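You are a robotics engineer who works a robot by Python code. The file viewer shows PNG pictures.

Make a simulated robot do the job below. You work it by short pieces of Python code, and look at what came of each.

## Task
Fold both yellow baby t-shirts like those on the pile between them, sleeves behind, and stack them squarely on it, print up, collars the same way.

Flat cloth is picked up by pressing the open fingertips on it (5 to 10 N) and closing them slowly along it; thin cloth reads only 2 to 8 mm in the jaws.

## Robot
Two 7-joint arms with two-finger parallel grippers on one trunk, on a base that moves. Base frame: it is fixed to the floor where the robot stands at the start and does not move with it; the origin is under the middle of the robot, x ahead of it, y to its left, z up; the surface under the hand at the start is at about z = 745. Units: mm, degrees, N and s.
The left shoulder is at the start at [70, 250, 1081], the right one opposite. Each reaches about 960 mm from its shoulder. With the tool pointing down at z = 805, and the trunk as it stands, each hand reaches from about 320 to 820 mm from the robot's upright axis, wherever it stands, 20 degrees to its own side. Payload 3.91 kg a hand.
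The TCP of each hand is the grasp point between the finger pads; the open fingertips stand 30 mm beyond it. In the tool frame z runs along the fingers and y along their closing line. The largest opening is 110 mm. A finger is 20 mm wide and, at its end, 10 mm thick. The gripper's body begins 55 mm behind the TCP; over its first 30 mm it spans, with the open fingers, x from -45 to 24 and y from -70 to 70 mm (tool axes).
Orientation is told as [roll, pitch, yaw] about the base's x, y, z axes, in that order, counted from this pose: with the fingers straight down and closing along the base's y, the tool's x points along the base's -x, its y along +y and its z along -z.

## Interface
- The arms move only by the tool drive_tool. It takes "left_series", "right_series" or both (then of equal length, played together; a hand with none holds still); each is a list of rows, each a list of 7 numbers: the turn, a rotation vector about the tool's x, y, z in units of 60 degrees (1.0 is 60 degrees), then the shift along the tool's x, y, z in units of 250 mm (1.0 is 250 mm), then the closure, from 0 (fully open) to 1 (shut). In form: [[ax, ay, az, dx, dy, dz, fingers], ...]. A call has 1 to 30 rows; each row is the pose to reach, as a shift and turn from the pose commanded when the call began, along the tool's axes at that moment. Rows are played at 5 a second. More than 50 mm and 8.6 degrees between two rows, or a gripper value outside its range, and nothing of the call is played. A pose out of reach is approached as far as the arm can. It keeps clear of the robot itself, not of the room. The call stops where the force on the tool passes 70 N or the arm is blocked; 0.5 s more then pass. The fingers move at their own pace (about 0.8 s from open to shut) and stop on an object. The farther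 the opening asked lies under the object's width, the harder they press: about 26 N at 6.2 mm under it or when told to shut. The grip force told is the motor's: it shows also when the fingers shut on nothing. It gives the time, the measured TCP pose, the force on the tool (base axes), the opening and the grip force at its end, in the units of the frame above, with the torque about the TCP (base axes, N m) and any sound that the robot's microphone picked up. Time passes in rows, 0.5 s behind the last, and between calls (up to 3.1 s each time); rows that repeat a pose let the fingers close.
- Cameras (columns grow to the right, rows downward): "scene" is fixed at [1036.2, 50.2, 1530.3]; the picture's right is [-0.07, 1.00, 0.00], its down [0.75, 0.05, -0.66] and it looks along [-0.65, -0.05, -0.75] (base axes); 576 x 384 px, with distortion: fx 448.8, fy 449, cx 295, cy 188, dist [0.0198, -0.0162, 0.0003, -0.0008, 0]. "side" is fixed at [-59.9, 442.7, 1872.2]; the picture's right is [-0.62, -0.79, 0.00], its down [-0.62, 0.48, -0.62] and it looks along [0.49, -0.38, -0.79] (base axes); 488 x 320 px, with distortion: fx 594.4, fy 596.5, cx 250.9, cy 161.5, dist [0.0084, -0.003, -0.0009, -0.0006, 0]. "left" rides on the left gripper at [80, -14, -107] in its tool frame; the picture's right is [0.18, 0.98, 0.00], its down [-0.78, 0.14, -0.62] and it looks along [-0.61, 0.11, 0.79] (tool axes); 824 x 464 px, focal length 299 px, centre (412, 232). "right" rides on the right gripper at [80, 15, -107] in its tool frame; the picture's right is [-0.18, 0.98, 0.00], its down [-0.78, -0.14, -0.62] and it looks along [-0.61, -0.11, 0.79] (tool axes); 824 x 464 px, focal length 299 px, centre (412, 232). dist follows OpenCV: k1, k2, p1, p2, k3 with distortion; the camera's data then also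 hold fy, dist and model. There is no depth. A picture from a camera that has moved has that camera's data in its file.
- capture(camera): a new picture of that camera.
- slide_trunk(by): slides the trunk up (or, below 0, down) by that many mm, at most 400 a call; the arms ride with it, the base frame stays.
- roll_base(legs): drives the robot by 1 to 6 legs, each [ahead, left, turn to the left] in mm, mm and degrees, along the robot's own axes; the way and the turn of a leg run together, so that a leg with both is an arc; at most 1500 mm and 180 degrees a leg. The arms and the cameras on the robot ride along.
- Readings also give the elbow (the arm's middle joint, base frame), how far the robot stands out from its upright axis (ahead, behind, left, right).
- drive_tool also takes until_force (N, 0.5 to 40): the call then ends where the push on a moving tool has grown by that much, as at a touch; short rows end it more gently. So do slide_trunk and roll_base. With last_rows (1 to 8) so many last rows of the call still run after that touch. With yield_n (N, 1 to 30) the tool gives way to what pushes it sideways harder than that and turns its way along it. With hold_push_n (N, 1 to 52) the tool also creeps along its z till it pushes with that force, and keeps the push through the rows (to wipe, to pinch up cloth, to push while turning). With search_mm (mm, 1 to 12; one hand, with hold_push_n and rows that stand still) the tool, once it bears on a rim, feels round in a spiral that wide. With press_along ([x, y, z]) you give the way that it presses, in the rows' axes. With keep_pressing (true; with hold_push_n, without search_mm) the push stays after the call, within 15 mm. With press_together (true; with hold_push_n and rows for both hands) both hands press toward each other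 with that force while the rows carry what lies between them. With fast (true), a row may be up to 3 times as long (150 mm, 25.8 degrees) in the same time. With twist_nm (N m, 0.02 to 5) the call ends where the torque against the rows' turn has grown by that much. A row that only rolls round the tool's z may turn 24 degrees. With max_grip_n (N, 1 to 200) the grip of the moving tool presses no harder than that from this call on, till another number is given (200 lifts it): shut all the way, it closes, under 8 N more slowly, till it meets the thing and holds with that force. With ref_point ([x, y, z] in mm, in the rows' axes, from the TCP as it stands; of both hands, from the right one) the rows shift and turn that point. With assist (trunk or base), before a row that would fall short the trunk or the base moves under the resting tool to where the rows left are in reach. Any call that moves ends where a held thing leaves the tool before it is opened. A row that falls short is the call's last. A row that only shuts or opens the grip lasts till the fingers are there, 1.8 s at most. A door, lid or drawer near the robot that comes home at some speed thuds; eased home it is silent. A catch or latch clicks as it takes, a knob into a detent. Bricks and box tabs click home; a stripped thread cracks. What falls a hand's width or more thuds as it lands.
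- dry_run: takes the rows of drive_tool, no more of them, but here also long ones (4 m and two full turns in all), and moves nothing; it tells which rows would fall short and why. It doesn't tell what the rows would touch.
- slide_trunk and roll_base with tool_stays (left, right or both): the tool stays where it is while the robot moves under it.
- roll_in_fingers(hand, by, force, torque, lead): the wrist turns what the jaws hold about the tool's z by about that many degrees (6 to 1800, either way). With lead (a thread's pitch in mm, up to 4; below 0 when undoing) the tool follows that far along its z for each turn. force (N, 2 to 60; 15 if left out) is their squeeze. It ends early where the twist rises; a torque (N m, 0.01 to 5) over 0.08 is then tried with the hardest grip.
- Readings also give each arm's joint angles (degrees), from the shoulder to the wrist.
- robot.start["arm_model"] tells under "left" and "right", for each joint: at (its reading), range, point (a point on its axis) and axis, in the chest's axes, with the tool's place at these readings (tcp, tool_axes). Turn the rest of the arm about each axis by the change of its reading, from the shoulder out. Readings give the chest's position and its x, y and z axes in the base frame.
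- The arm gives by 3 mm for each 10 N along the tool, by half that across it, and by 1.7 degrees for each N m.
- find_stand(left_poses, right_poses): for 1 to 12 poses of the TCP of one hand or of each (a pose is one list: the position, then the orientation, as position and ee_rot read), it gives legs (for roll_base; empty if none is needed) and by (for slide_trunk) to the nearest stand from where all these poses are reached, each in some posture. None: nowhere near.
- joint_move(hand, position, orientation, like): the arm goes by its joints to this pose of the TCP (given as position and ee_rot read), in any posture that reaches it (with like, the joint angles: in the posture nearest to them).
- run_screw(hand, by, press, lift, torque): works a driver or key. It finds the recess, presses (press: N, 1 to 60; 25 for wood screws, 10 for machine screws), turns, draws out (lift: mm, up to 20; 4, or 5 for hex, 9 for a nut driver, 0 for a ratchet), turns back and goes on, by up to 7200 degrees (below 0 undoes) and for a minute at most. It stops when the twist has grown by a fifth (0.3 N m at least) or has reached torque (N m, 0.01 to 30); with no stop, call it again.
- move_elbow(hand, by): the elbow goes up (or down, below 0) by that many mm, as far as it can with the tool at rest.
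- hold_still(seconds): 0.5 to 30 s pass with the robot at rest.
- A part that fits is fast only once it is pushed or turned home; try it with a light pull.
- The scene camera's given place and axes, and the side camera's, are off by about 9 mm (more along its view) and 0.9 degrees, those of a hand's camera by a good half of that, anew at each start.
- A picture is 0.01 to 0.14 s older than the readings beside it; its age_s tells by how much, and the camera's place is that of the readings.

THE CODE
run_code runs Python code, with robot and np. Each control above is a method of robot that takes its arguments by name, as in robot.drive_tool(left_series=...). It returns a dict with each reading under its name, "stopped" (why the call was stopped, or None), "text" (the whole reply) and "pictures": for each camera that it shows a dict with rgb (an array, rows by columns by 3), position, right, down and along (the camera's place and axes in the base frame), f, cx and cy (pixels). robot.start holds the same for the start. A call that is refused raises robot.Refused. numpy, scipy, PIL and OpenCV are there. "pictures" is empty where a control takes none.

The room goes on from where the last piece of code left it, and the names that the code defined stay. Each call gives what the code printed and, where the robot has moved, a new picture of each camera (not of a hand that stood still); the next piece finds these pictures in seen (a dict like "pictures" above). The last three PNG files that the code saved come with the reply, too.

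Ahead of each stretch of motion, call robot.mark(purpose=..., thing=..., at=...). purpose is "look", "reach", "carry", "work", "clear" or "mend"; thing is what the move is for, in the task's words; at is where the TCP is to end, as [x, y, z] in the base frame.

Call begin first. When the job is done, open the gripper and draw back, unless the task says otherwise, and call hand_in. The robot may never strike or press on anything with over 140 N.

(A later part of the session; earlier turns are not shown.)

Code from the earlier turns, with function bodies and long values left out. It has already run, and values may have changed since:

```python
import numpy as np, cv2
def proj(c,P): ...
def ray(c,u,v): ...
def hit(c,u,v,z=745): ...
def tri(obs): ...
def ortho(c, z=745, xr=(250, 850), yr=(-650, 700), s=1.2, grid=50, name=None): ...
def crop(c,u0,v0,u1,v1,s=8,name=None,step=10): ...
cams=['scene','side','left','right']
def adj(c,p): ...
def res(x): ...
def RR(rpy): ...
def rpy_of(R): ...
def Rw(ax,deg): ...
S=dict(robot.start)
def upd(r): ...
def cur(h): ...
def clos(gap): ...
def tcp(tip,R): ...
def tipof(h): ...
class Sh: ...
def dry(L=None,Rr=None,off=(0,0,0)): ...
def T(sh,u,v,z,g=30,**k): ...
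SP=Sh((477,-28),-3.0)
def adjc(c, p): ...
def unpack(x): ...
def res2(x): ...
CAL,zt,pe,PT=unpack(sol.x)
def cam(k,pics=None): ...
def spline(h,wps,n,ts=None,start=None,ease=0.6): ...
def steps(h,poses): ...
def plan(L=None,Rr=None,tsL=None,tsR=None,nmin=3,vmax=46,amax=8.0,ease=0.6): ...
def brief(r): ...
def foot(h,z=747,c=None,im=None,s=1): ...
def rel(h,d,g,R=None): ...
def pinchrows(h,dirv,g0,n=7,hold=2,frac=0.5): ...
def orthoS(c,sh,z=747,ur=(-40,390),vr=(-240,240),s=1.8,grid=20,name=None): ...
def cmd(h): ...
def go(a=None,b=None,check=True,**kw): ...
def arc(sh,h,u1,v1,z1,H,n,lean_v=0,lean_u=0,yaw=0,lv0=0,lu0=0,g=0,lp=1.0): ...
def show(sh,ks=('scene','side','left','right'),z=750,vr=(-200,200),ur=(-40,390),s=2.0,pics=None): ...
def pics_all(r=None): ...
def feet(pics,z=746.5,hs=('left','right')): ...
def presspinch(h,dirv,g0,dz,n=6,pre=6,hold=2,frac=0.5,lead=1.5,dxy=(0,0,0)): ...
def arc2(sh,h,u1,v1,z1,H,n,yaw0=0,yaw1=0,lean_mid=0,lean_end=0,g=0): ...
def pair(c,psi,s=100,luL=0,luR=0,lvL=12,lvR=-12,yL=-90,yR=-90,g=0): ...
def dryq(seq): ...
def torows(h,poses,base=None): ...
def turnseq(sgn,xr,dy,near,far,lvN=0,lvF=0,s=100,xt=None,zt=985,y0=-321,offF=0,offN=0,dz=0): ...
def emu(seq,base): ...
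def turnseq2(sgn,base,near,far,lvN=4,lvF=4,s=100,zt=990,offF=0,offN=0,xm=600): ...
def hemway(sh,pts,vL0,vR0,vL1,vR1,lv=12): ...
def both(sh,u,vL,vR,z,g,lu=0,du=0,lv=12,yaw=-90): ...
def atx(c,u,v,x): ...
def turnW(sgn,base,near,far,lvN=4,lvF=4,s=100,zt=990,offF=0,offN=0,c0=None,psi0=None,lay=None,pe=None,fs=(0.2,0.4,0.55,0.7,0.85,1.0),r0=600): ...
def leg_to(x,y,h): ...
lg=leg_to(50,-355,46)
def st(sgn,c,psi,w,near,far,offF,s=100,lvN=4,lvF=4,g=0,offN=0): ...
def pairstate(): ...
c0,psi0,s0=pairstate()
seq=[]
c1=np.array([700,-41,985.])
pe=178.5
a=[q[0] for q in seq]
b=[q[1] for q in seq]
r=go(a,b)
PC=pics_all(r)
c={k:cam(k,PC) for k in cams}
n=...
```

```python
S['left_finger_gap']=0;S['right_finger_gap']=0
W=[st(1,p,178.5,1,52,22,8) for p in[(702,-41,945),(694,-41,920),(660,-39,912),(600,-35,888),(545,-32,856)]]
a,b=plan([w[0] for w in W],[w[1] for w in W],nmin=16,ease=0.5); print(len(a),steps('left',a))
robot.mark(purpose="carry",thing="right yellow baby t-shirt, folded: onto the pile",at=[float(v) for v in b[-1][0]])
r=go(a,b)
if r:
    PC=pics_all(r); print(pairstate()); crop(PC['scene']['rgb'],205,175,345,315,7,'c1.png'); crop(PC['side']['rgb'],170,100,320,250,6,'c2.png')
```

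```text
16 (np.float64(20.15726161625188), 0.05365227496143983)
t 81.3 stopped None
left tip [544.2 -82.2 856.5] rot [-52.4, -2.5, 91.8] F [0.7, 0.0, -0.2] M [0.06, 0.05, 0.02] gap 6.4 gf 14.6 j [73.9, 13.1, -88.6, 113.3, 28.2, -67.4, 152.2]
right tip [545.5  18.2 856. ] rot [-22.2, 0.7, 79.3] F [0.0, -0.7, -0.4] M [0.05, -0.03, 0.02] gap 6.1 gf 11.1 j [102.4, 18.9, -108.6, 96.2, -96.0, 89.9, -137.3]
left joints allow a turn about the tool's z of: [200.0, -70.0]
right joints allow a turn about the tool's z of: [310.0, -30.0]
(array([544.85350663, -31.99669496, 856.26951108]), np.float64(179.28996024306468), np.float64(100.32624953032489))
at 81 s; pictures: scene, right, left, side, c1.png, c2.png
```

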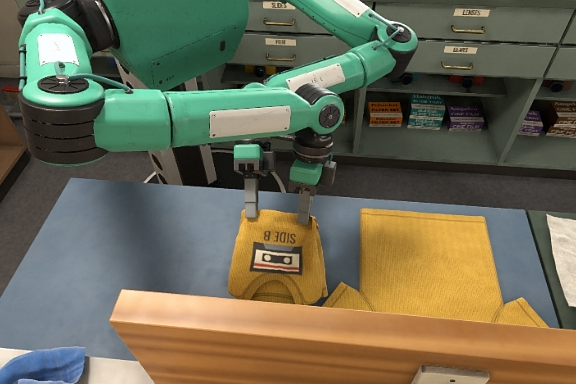

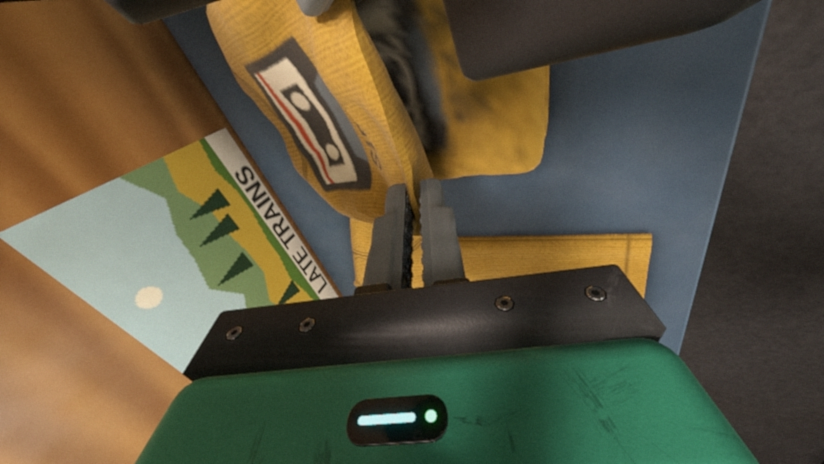

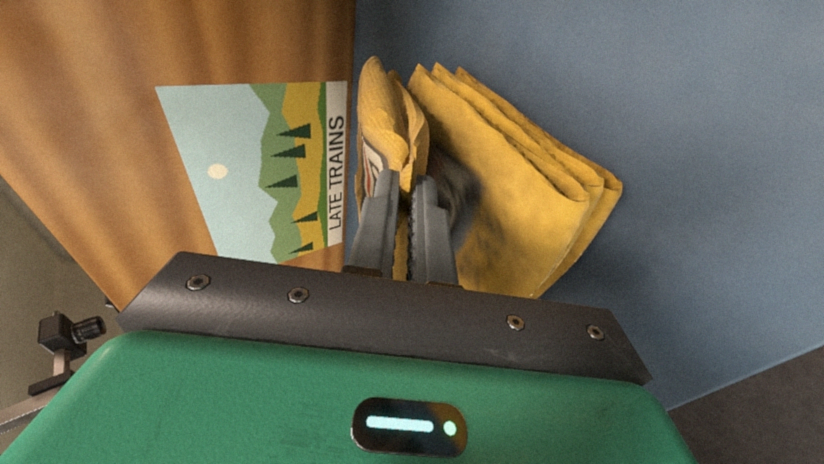

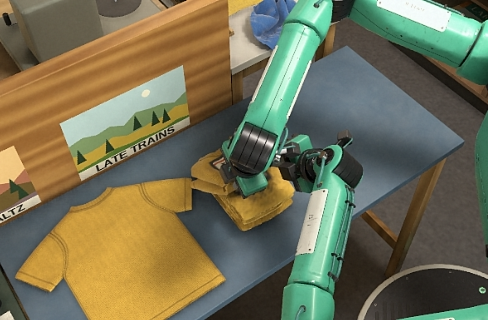

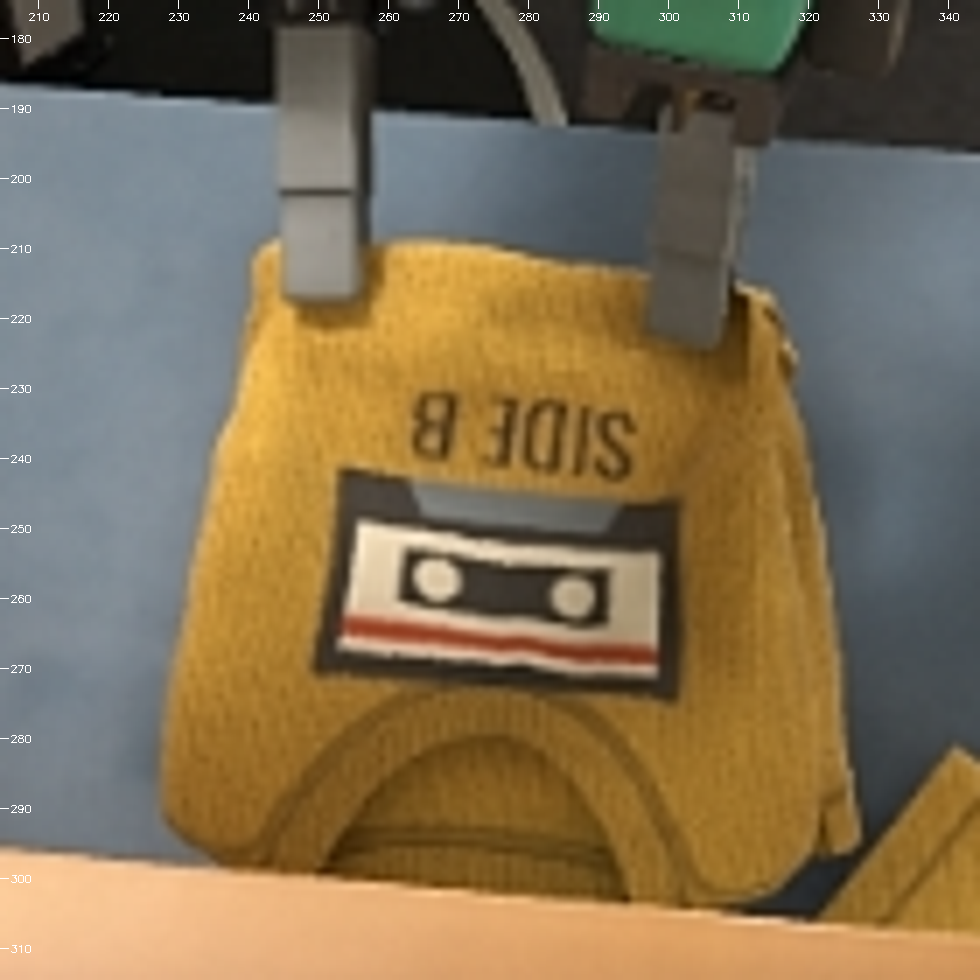

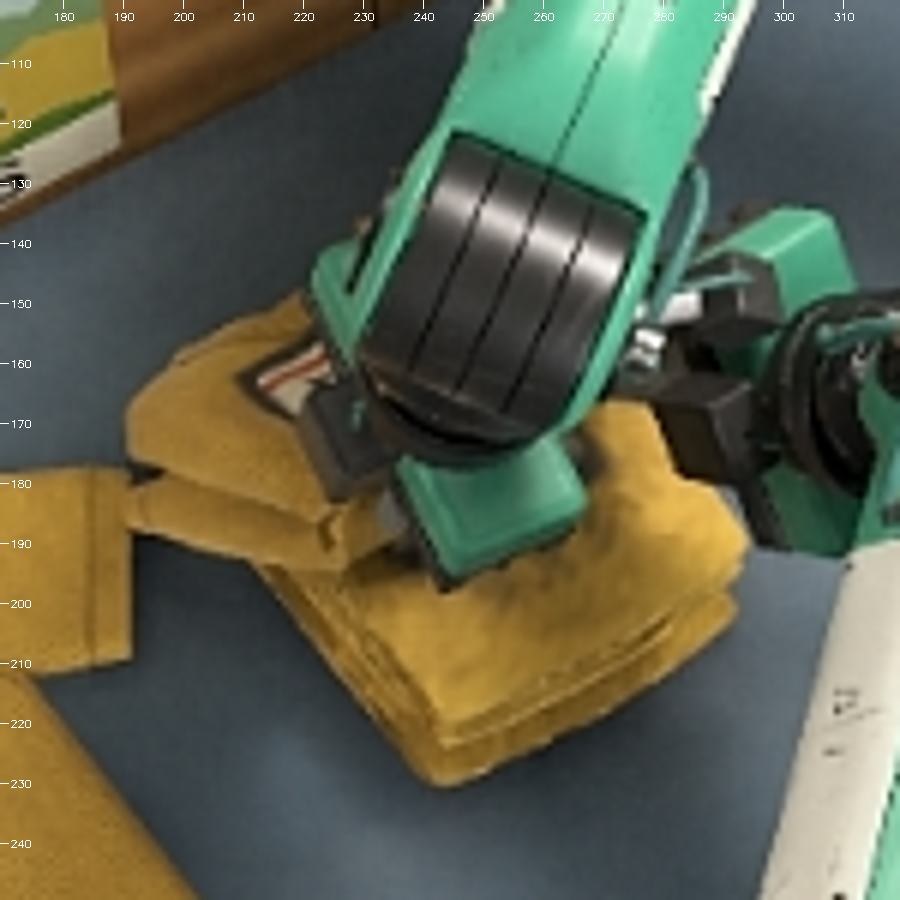

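```python
c={k:cam(k,PC) for k in cams}
for n,o in dict(shP=[('scene',319,297),('side',191.5,173)],hemP=[('scene',326.5,295),('side',192,187)],shM=[('scene',228,291),('left',373,57)],prP=[('scene',301.5,274.5),('side',209,162.5),('right',245,66)],prP2=[('scene',302,246),('right',293,38)],).items():
    p,e=tri([(c[k],u,v) for k,u,v in o]); print(n,np.round(p),np.round(e,1))
for n,o in dict(prP=[('scene',301.5,274.5),('side',209,162.5),('right',326,190)],prP2=[('scene',302,246),('right',371,187)],prM=[('scene',249.5,270.5),('right',245,66)],prM2=[('scene',253,241.5),('right',293,38)]).items():
    p,e=tri([(c[k],u,v) for k,u,v in o]); print(n,np.round(p),np.round(e,1))
for h,uv in(('left',(250.5,217.5)),('right',(302.5,223.5))):
    p,R=cur(h); print(h,proj(c['scene'],tipof(h)-R[:,1]*8),proj(c['scene'],tipof(h)+R[:,1]*8),uv)
```

```text
shP [663.  54. 787.] [0.1 0.1]
hemP [646.  68. 763.] [0.7 0.7]
shM [ 670. -111.  800.] [1.6 1.6]
prP [643. -12. 821.] [32.9 29.  60.7]
prP2 [586. -26. 841.] [44.6 44.6]
prP [640.  20. 823.] [0.8 0.5 0.5]
prP2 [588.  18. 835.] [0.6 0.6]
prM [642. -72. 829.] [0.1 0.1]
prM2 [587. -71. 840.] [0.8 0.8]
left [249.34061445 217.34304733] [250.76421873 217.24049748] (250.5, 217.5)
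right [302.18860226 222.85968647] [304.07518822 218.58913605] (302.5, 223.5)
at 81 s; pictures: none, as the robot has not moved
```

```python
S['left_finger_gap']=0;S['right_finger_gap']=0
for nr,fr in((58,38),(58,32),(55,26),(52,22)):
    W=[st(1,(527,-42,842),178,1,(52+nr)/2,(22+fr)/2,6),st(1,(505,-42,824),177.5,1,nr,fr,3),st(1,(490,-35,814),177,1,nr,fr,2)]
    a,b=plan([w[0] for w in W],[w[1] for w in W],nmin=8,ease=0.6)
    t=dryq(list(zip(a,b))); print(nr,fr,t)
    if 'every' in t: break
robot.mark(purpose="carry",thing="right yellow baby t-shirt, folded: onto the pile",at=[float(v) for v in b[-1][0]])
r=go(a,b)
if r:
    PC=pics_all(r); print(pairstate()); crop(PC['scene']['rgb'],205,175,345,315,7,'c1.png'); crop(PC['side']['rgb'],170,100,320,250,6,'c2.png')
    show(SP,ks=('scene','side'),pics=PC,z=812,ur=(-50,230),vr=(-140,140),s=2.8)
```

```text
58 38 right : row 7, 8 (row 7: the arm would meet the other arm; short by 6.0 mm and 0.0 degrees
58 32 every row is in reach
t 83.4 stopped None
left tip [487.3 -85.5 814.8] rot [-57.7, -1.8, 90.4] F [0.7, -0.3, 0.0] M [0.07, -0.03, 0.04] gap 6.4 gf 14.1 j [59.5, 20.4, -86.5, 122.1, 12.8, -65.8, 149.4]
right tip [493.4  14.6 814.7] rot [-32.8, 2.5, 82.9] F [1.1, -1.9, 3.7] M [0.04, -0.23, 0.03] gap 6.8 gf 13.3 j [100.3, 9.6, -113.8, 99.4, -102.2, 93.9, -128.3]
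left joints allow a turn about the tool's z of: [210.0, -90.0]
right joints allow a turn about the tool's z of: [10.0, -40.0]
(array([490.32219852, -35.45982183, 814.74217126]), np.float64(176.49236158566586), np.float64(100.30719153866332))
at 83 s; pictures: scene, right, left, side, c1.png, c2.png, v0.png
```

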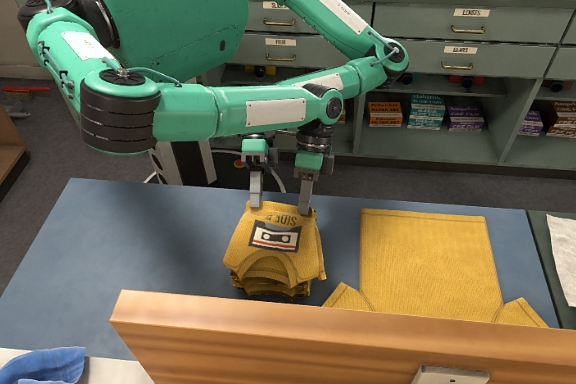

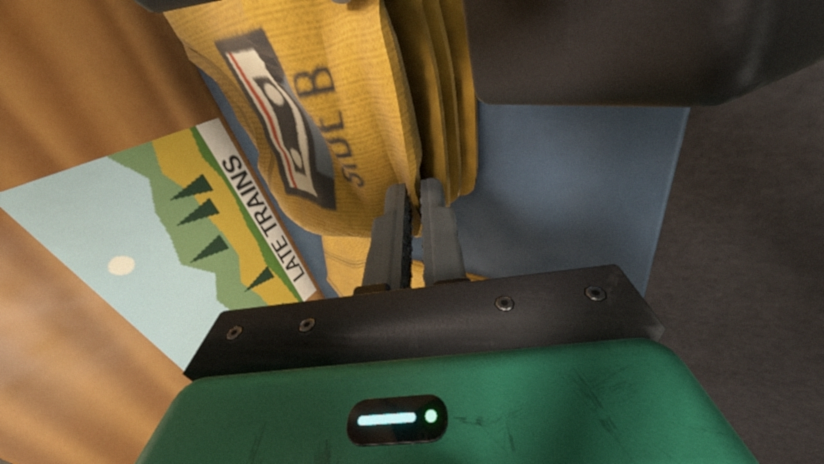

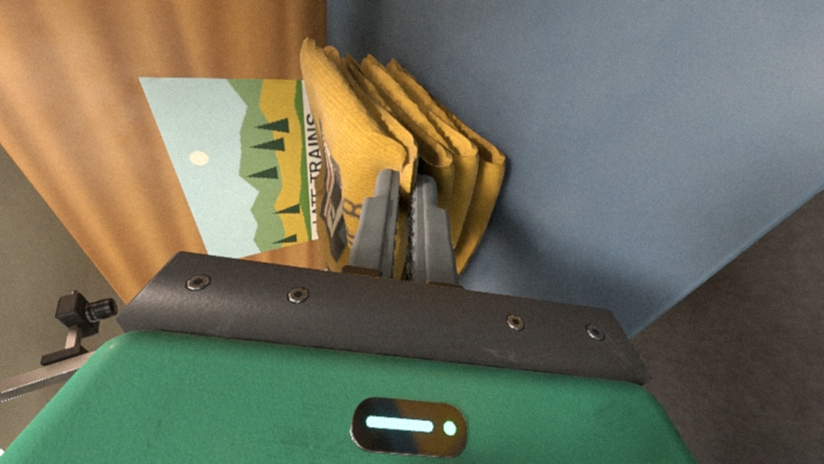

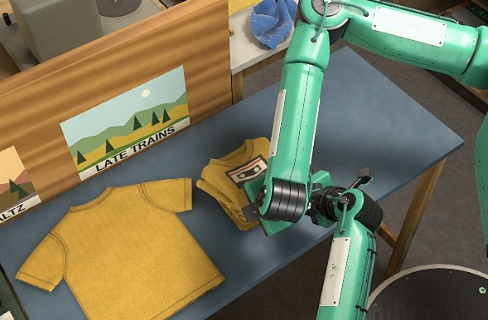

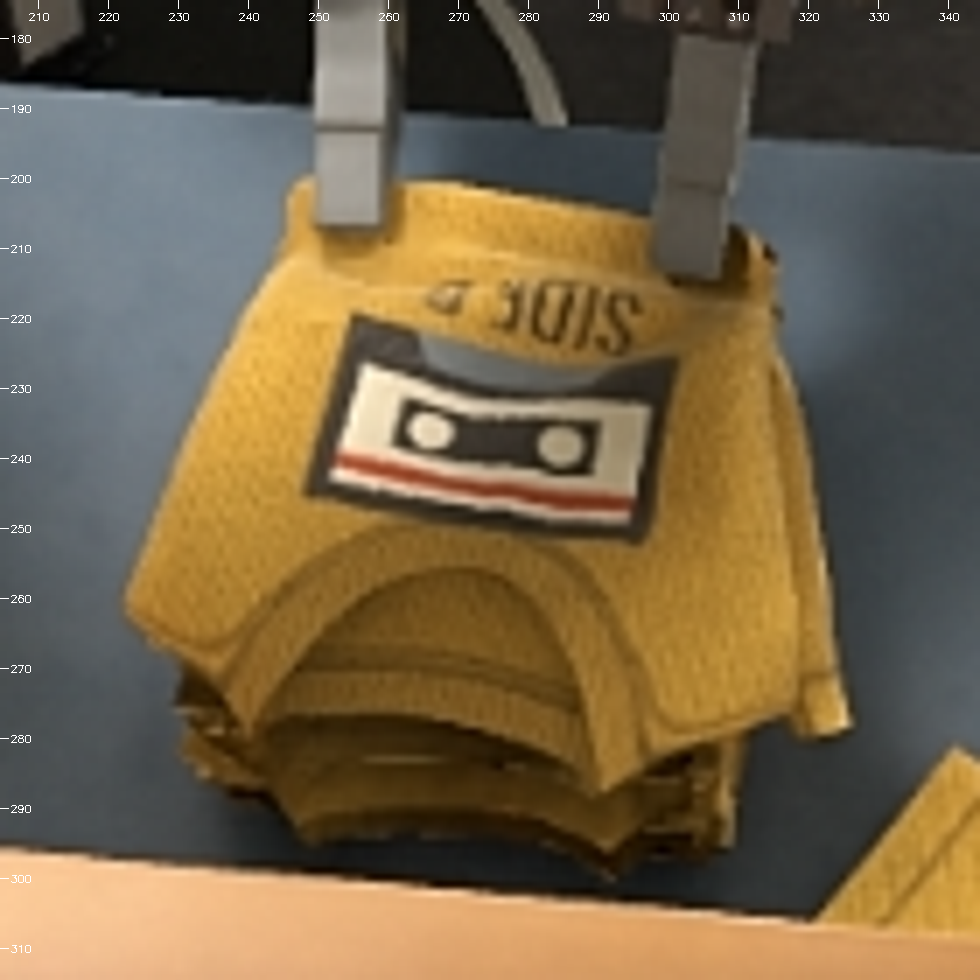

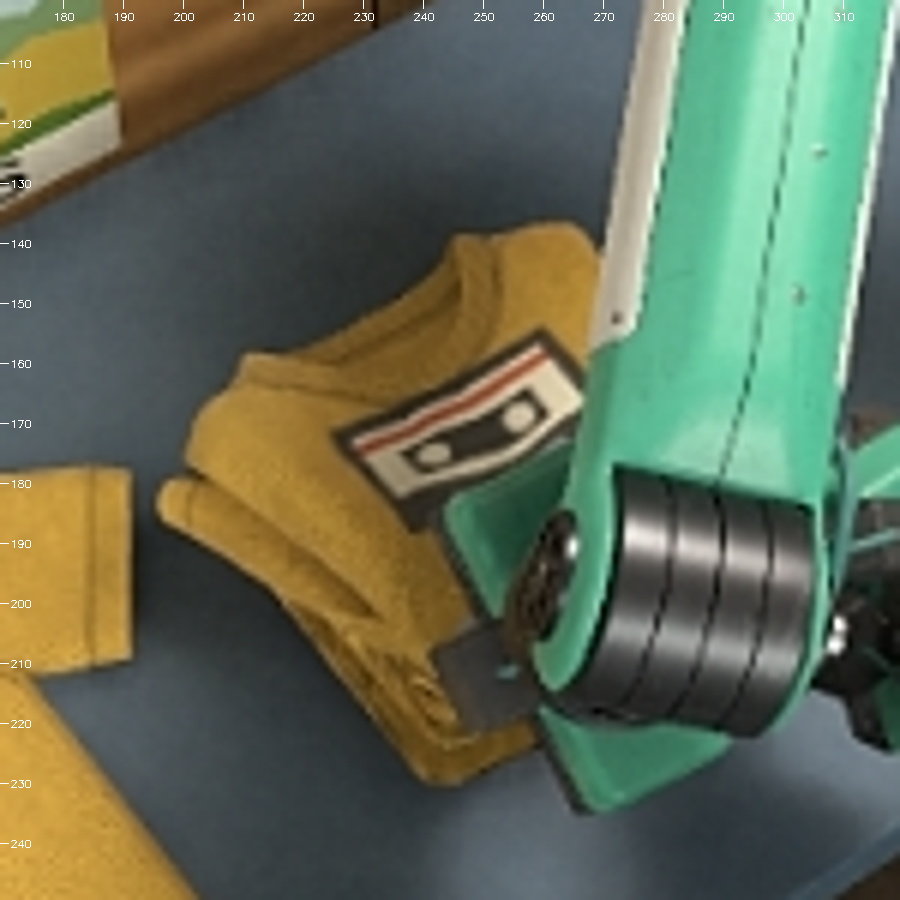

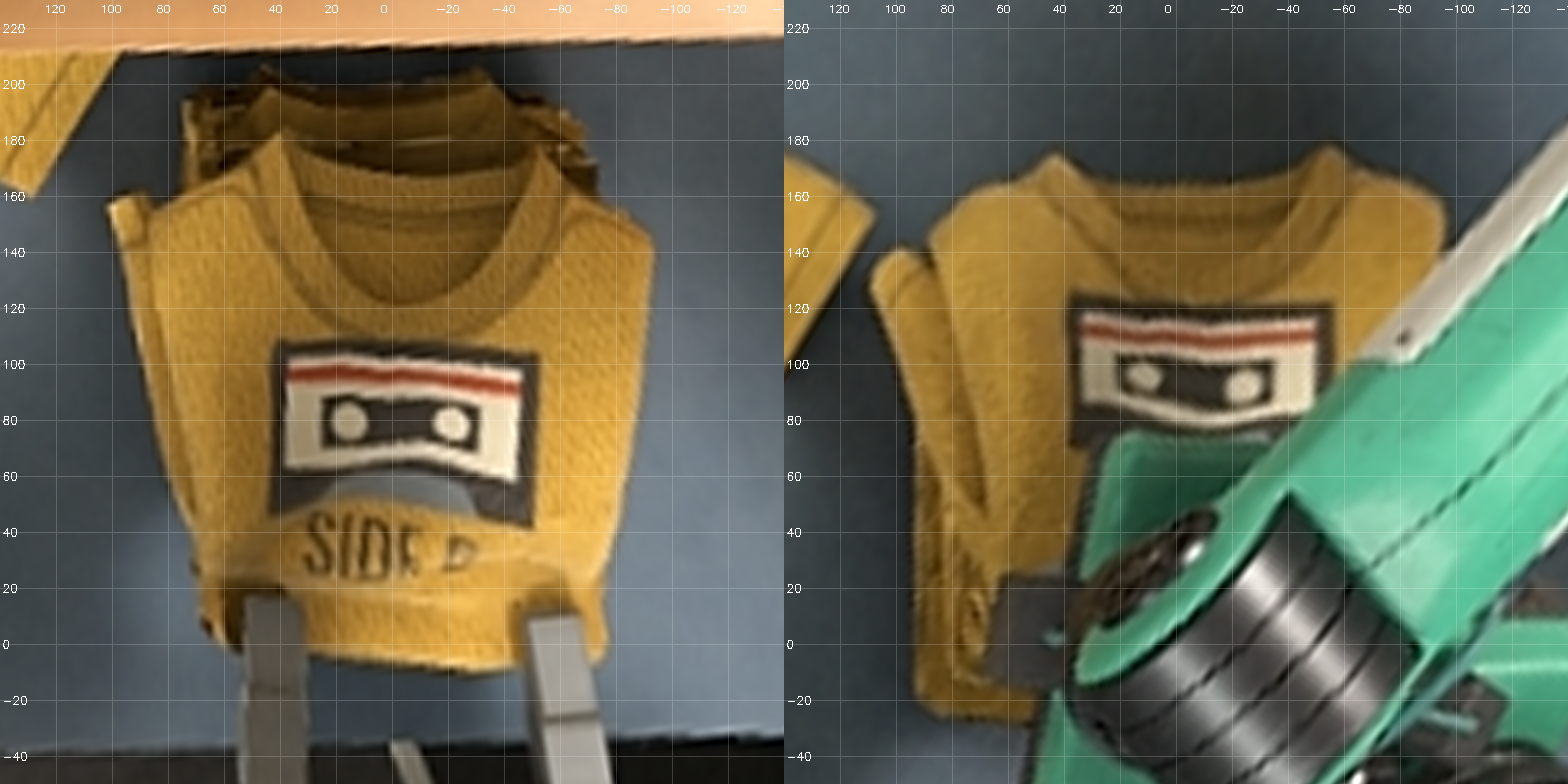

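```python
def release(h,gap=22,back=(-1,0,0)):
    p,R=cur(h); up=R[:,1]*np.sign(R[2,1]); g0=6.5; back=np.array(back,float); out=[]
    for g,d,z in((14,0,1),(gap,1,1.5),(gap,10,2),(gap,24,4),(gap,38,14)):
        out.append((p+up*(g-g0)*0.4+back*d+np.array([0,0,z]),R,g))
    return out
a=release('left');b=release('right')
c0=np.array([452,-35,835.]);c1=np.array([590,-36,880.]);n=25
for i in range(1,n+1):
    t=i/n; f=t; w=np.clip(1-(f-0.05)/0.6,0,1)
    c_=c0+(c1-c0)*np.array([t**0.9,t,0])+np.array([0,0,60*np.sin(np.pi*min(1,t*1.0))**0.7*(1-t)+45*min(1,t*4)])
    s_=104+136*np.clip((t-0.3)/0.7,0,1)**1.3
    q=st(1,c_,177-180*f,w,58,28,2,s=s_,g=22+28*t)
    if t>0.65:
        lv=12-8*(t-0.65)/0.35; q=pair(c_,177-180*f,s_,lvL=lv,lvR=-lv,g=22+28*t)
    a.append(q[0]);b.append(q[1])
print(len(a),steps('left',a),steps('right',b),dryq(list(zip(a,b))))
```

```text
30 (np.float64(21.740418108192745), 8.165573288382996) (np.float64(27.290868876194793), 8.360616916392132) every row is in reach
at 83 s; pictures: scene, side
```

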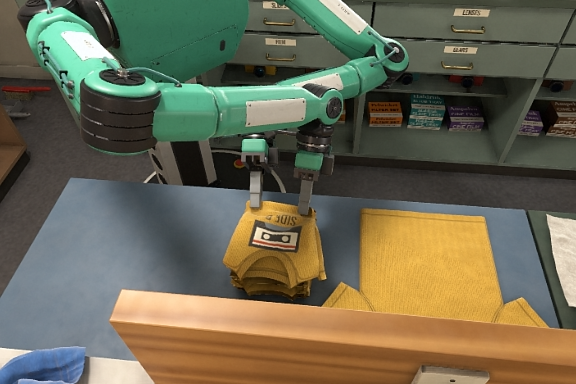

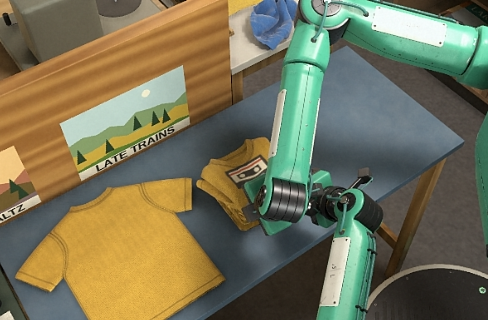

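```python
robot.mark(purpose="clear",thing="right yellow baby t-shirt on the pile",at=[float(v) for v in b[-1][0]])
r=go(a,b)
if r:
    PC=pics_all(r); print(pairstate()); crop(PC['scene']['rgb'],205,175,345,315,7,'c1.png')
    show(SP,pics=PC,z=812,ur=(-50,230),vr=(-140,140),s=2.8)
```

```text
t 90.2 stopped None
left tip [596.6  84.1 880.2] rot [0.1, -3.5, -93.2] F [0.3, -0.4, -0.4] M [0.05, 0.04, 0.0] gap 50.4 gf 0.0 j [93.2, -2.4, -92.3, 51.8, 97.4, -89.4, -85.0]
right tip [ 584.8 -155.4  877.4] rot [-0.3, 4.3, -92.8] F [0.1, -0.2, 0.2] M [0.02, 0.01, 0.01] gap 50.3 gf 0.1 j [110.3, 54.3, -111.6, 118.3, -83.4, 76.0, 20.0]
left joints allow a turn about the tool's z of: [80.0, -260.0]
right joints allow a turn about the tool's z of: [150.0, -190.0]
(array([590.65151582, -35.68860084, 878.77042886]), np.float64(-2.8197736337085693), np.float64(239.8205222871073))
at 90 s; pictures: scene, right, left, side, c1.png, v0.png, v1.png
```

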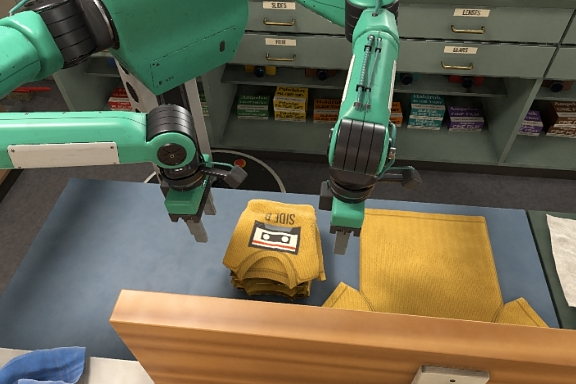

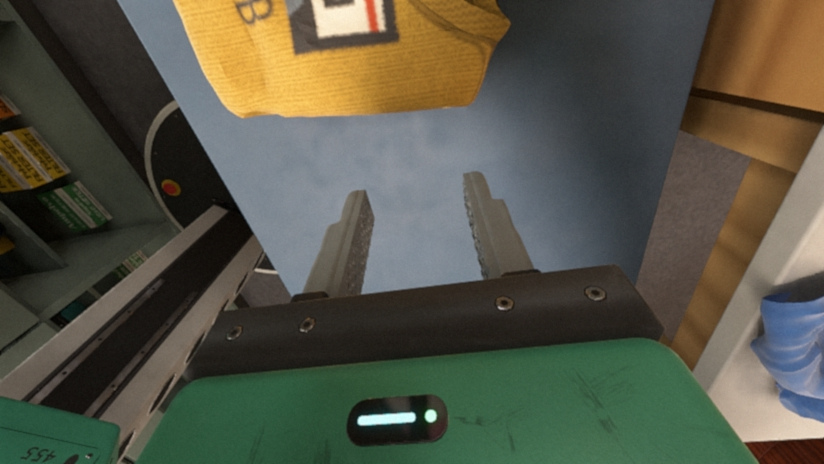

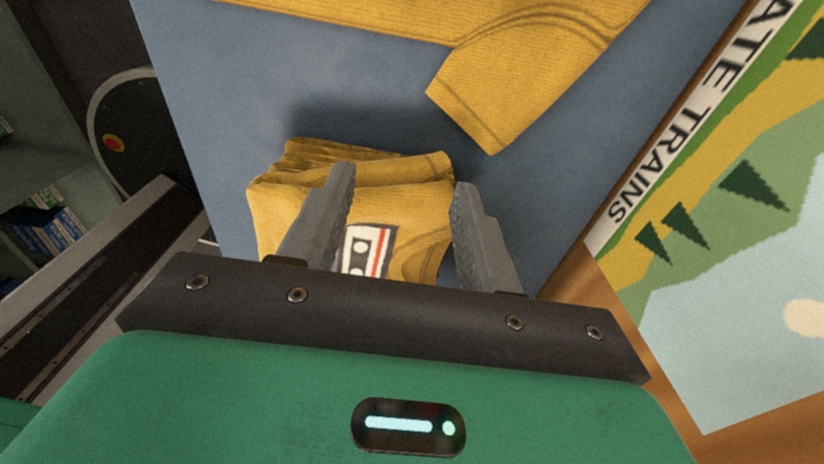

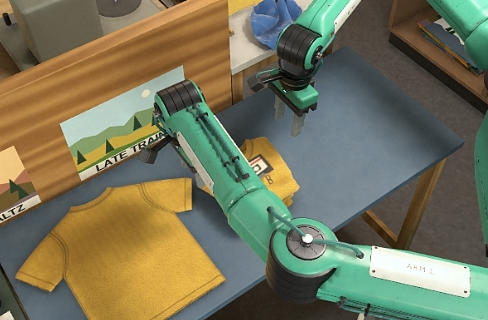

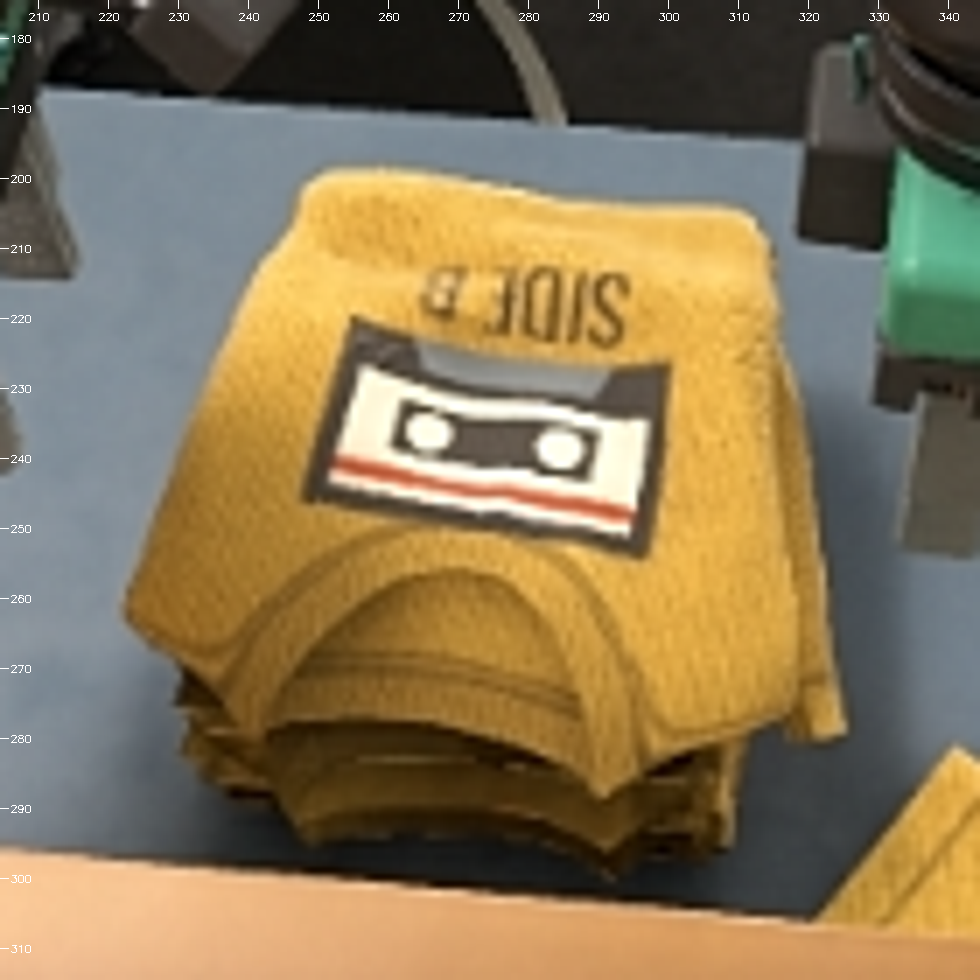

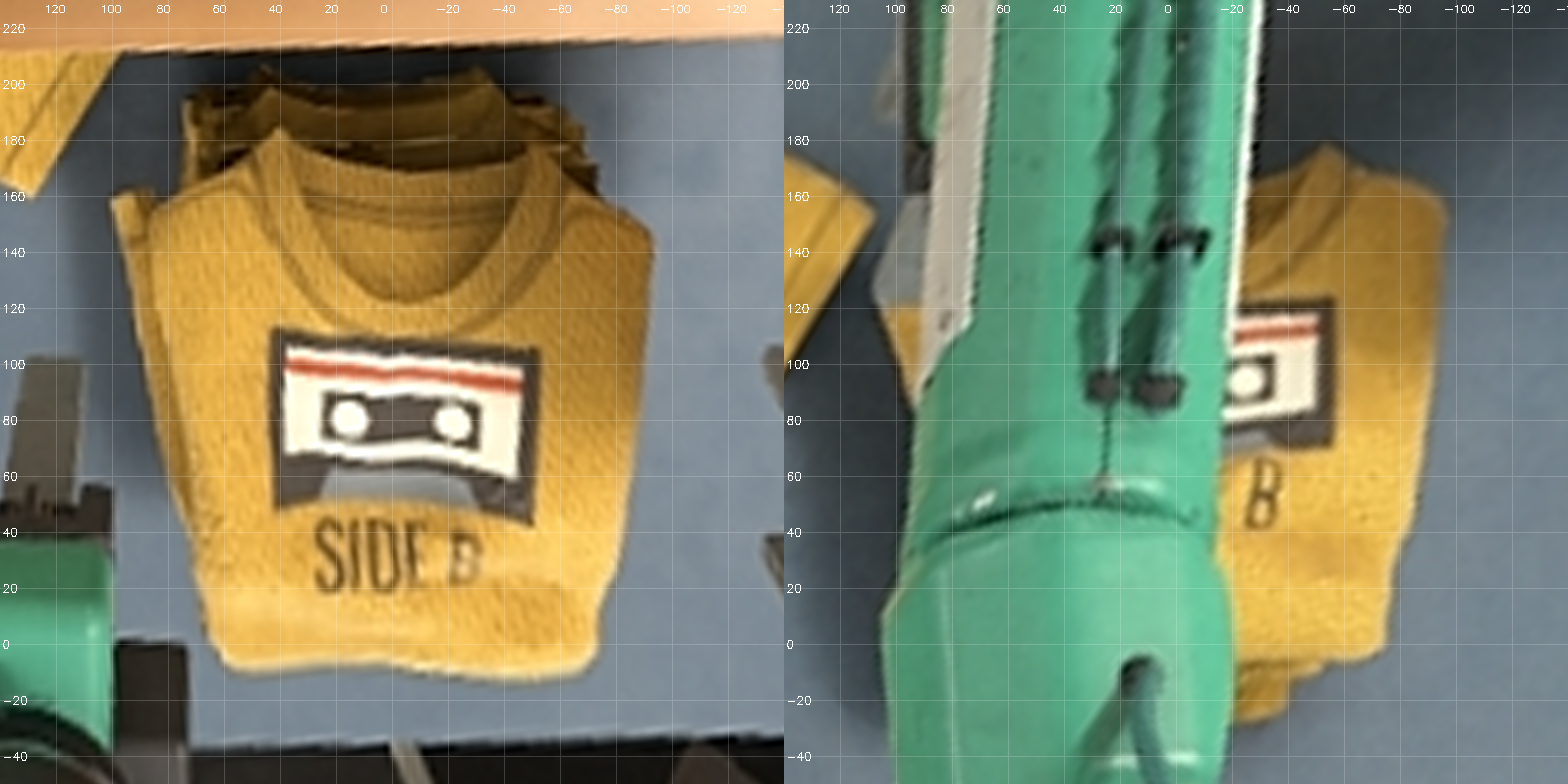

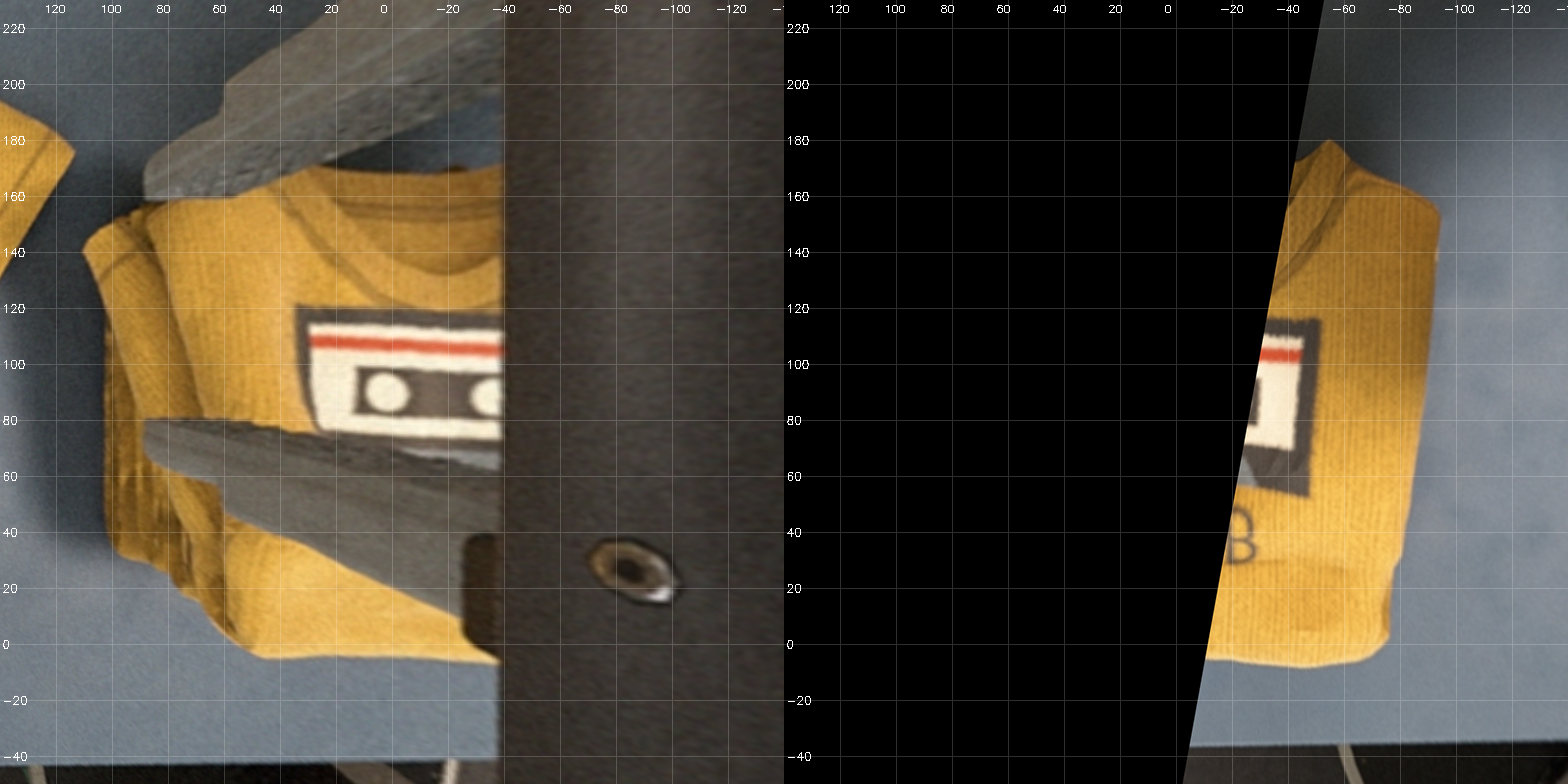

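```python
def sq(u,vL,zL,vR,zR,g=48,lv=2): return T(SP,u,vL,zL,g=g,yaw=-90,lean_v=lv),T(SP,u,vR,zR,g=g,yaw=-90,lean_v=-lv)
W=[sq(114,123,835,-120,835),sq(114,121,795,-116,803)]
a,b=plan([w[0] for w in W],[w[1] for w in W],nmin=4,ease=0.4)
for q in(sq(114,112,792,-111,802),sq(114,102,792,-105,802),sq(114,93,794,-99,803),sq(114,86,799,-93,804),sq(114,81,803,-87,804),sq(114,76,804,-82,804)): a.append(q[0]);b.append(q[1])
robot.mark(purpose="work",thing="right yellow baby t-shirt: square its sides on the pile",at=[float(v) for v in b[-1][0]])
r=go(a,b)
if r:
    PC=pics_all(r); print(pairstate()); crop(PC['scene']['rgb'],205,175,345,315,7,'c1.png')
    show(SP,pics=PC,z=815,ur=(-50,230),vr=(-140,140),s=2.8)
```

```text
t 92.7 stopped None
left tip [594.4  42.2 804.6] rot [-0.2, -2.1, -92.6] F [0.5, 1.0, -0.2] M [0.01, 0.06, 0.0] gap 47.5 gf 0.1 j [88.1, -3.9, -96.1, 56.5, 93.7, -83.5, -78.3]
right tip [ 585.4 -115.7  804. ] rot [-0.2, 1.9, -92.8] F [-0.2, -0.9, 0.3] M [0.02, -0.02, 0.01] gap 47.3 gf 0.1 j [102.0, 46.3, -113.8, 111.1, -88.3, 71.2, 21.6]
left joints allow a turn about the tool's z of: [90.0, -250.0]
right joints allow a turn about the tool's z of: [150.0, -190.0]
(array([589.94475719, -36.74742259, 804.31850351]), np.float64(-3.262608102319682), np.float64(158.16550948253786))
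at 93 s; pictures: scene, right, left, side, c1.png, v0.png, v1.png
```

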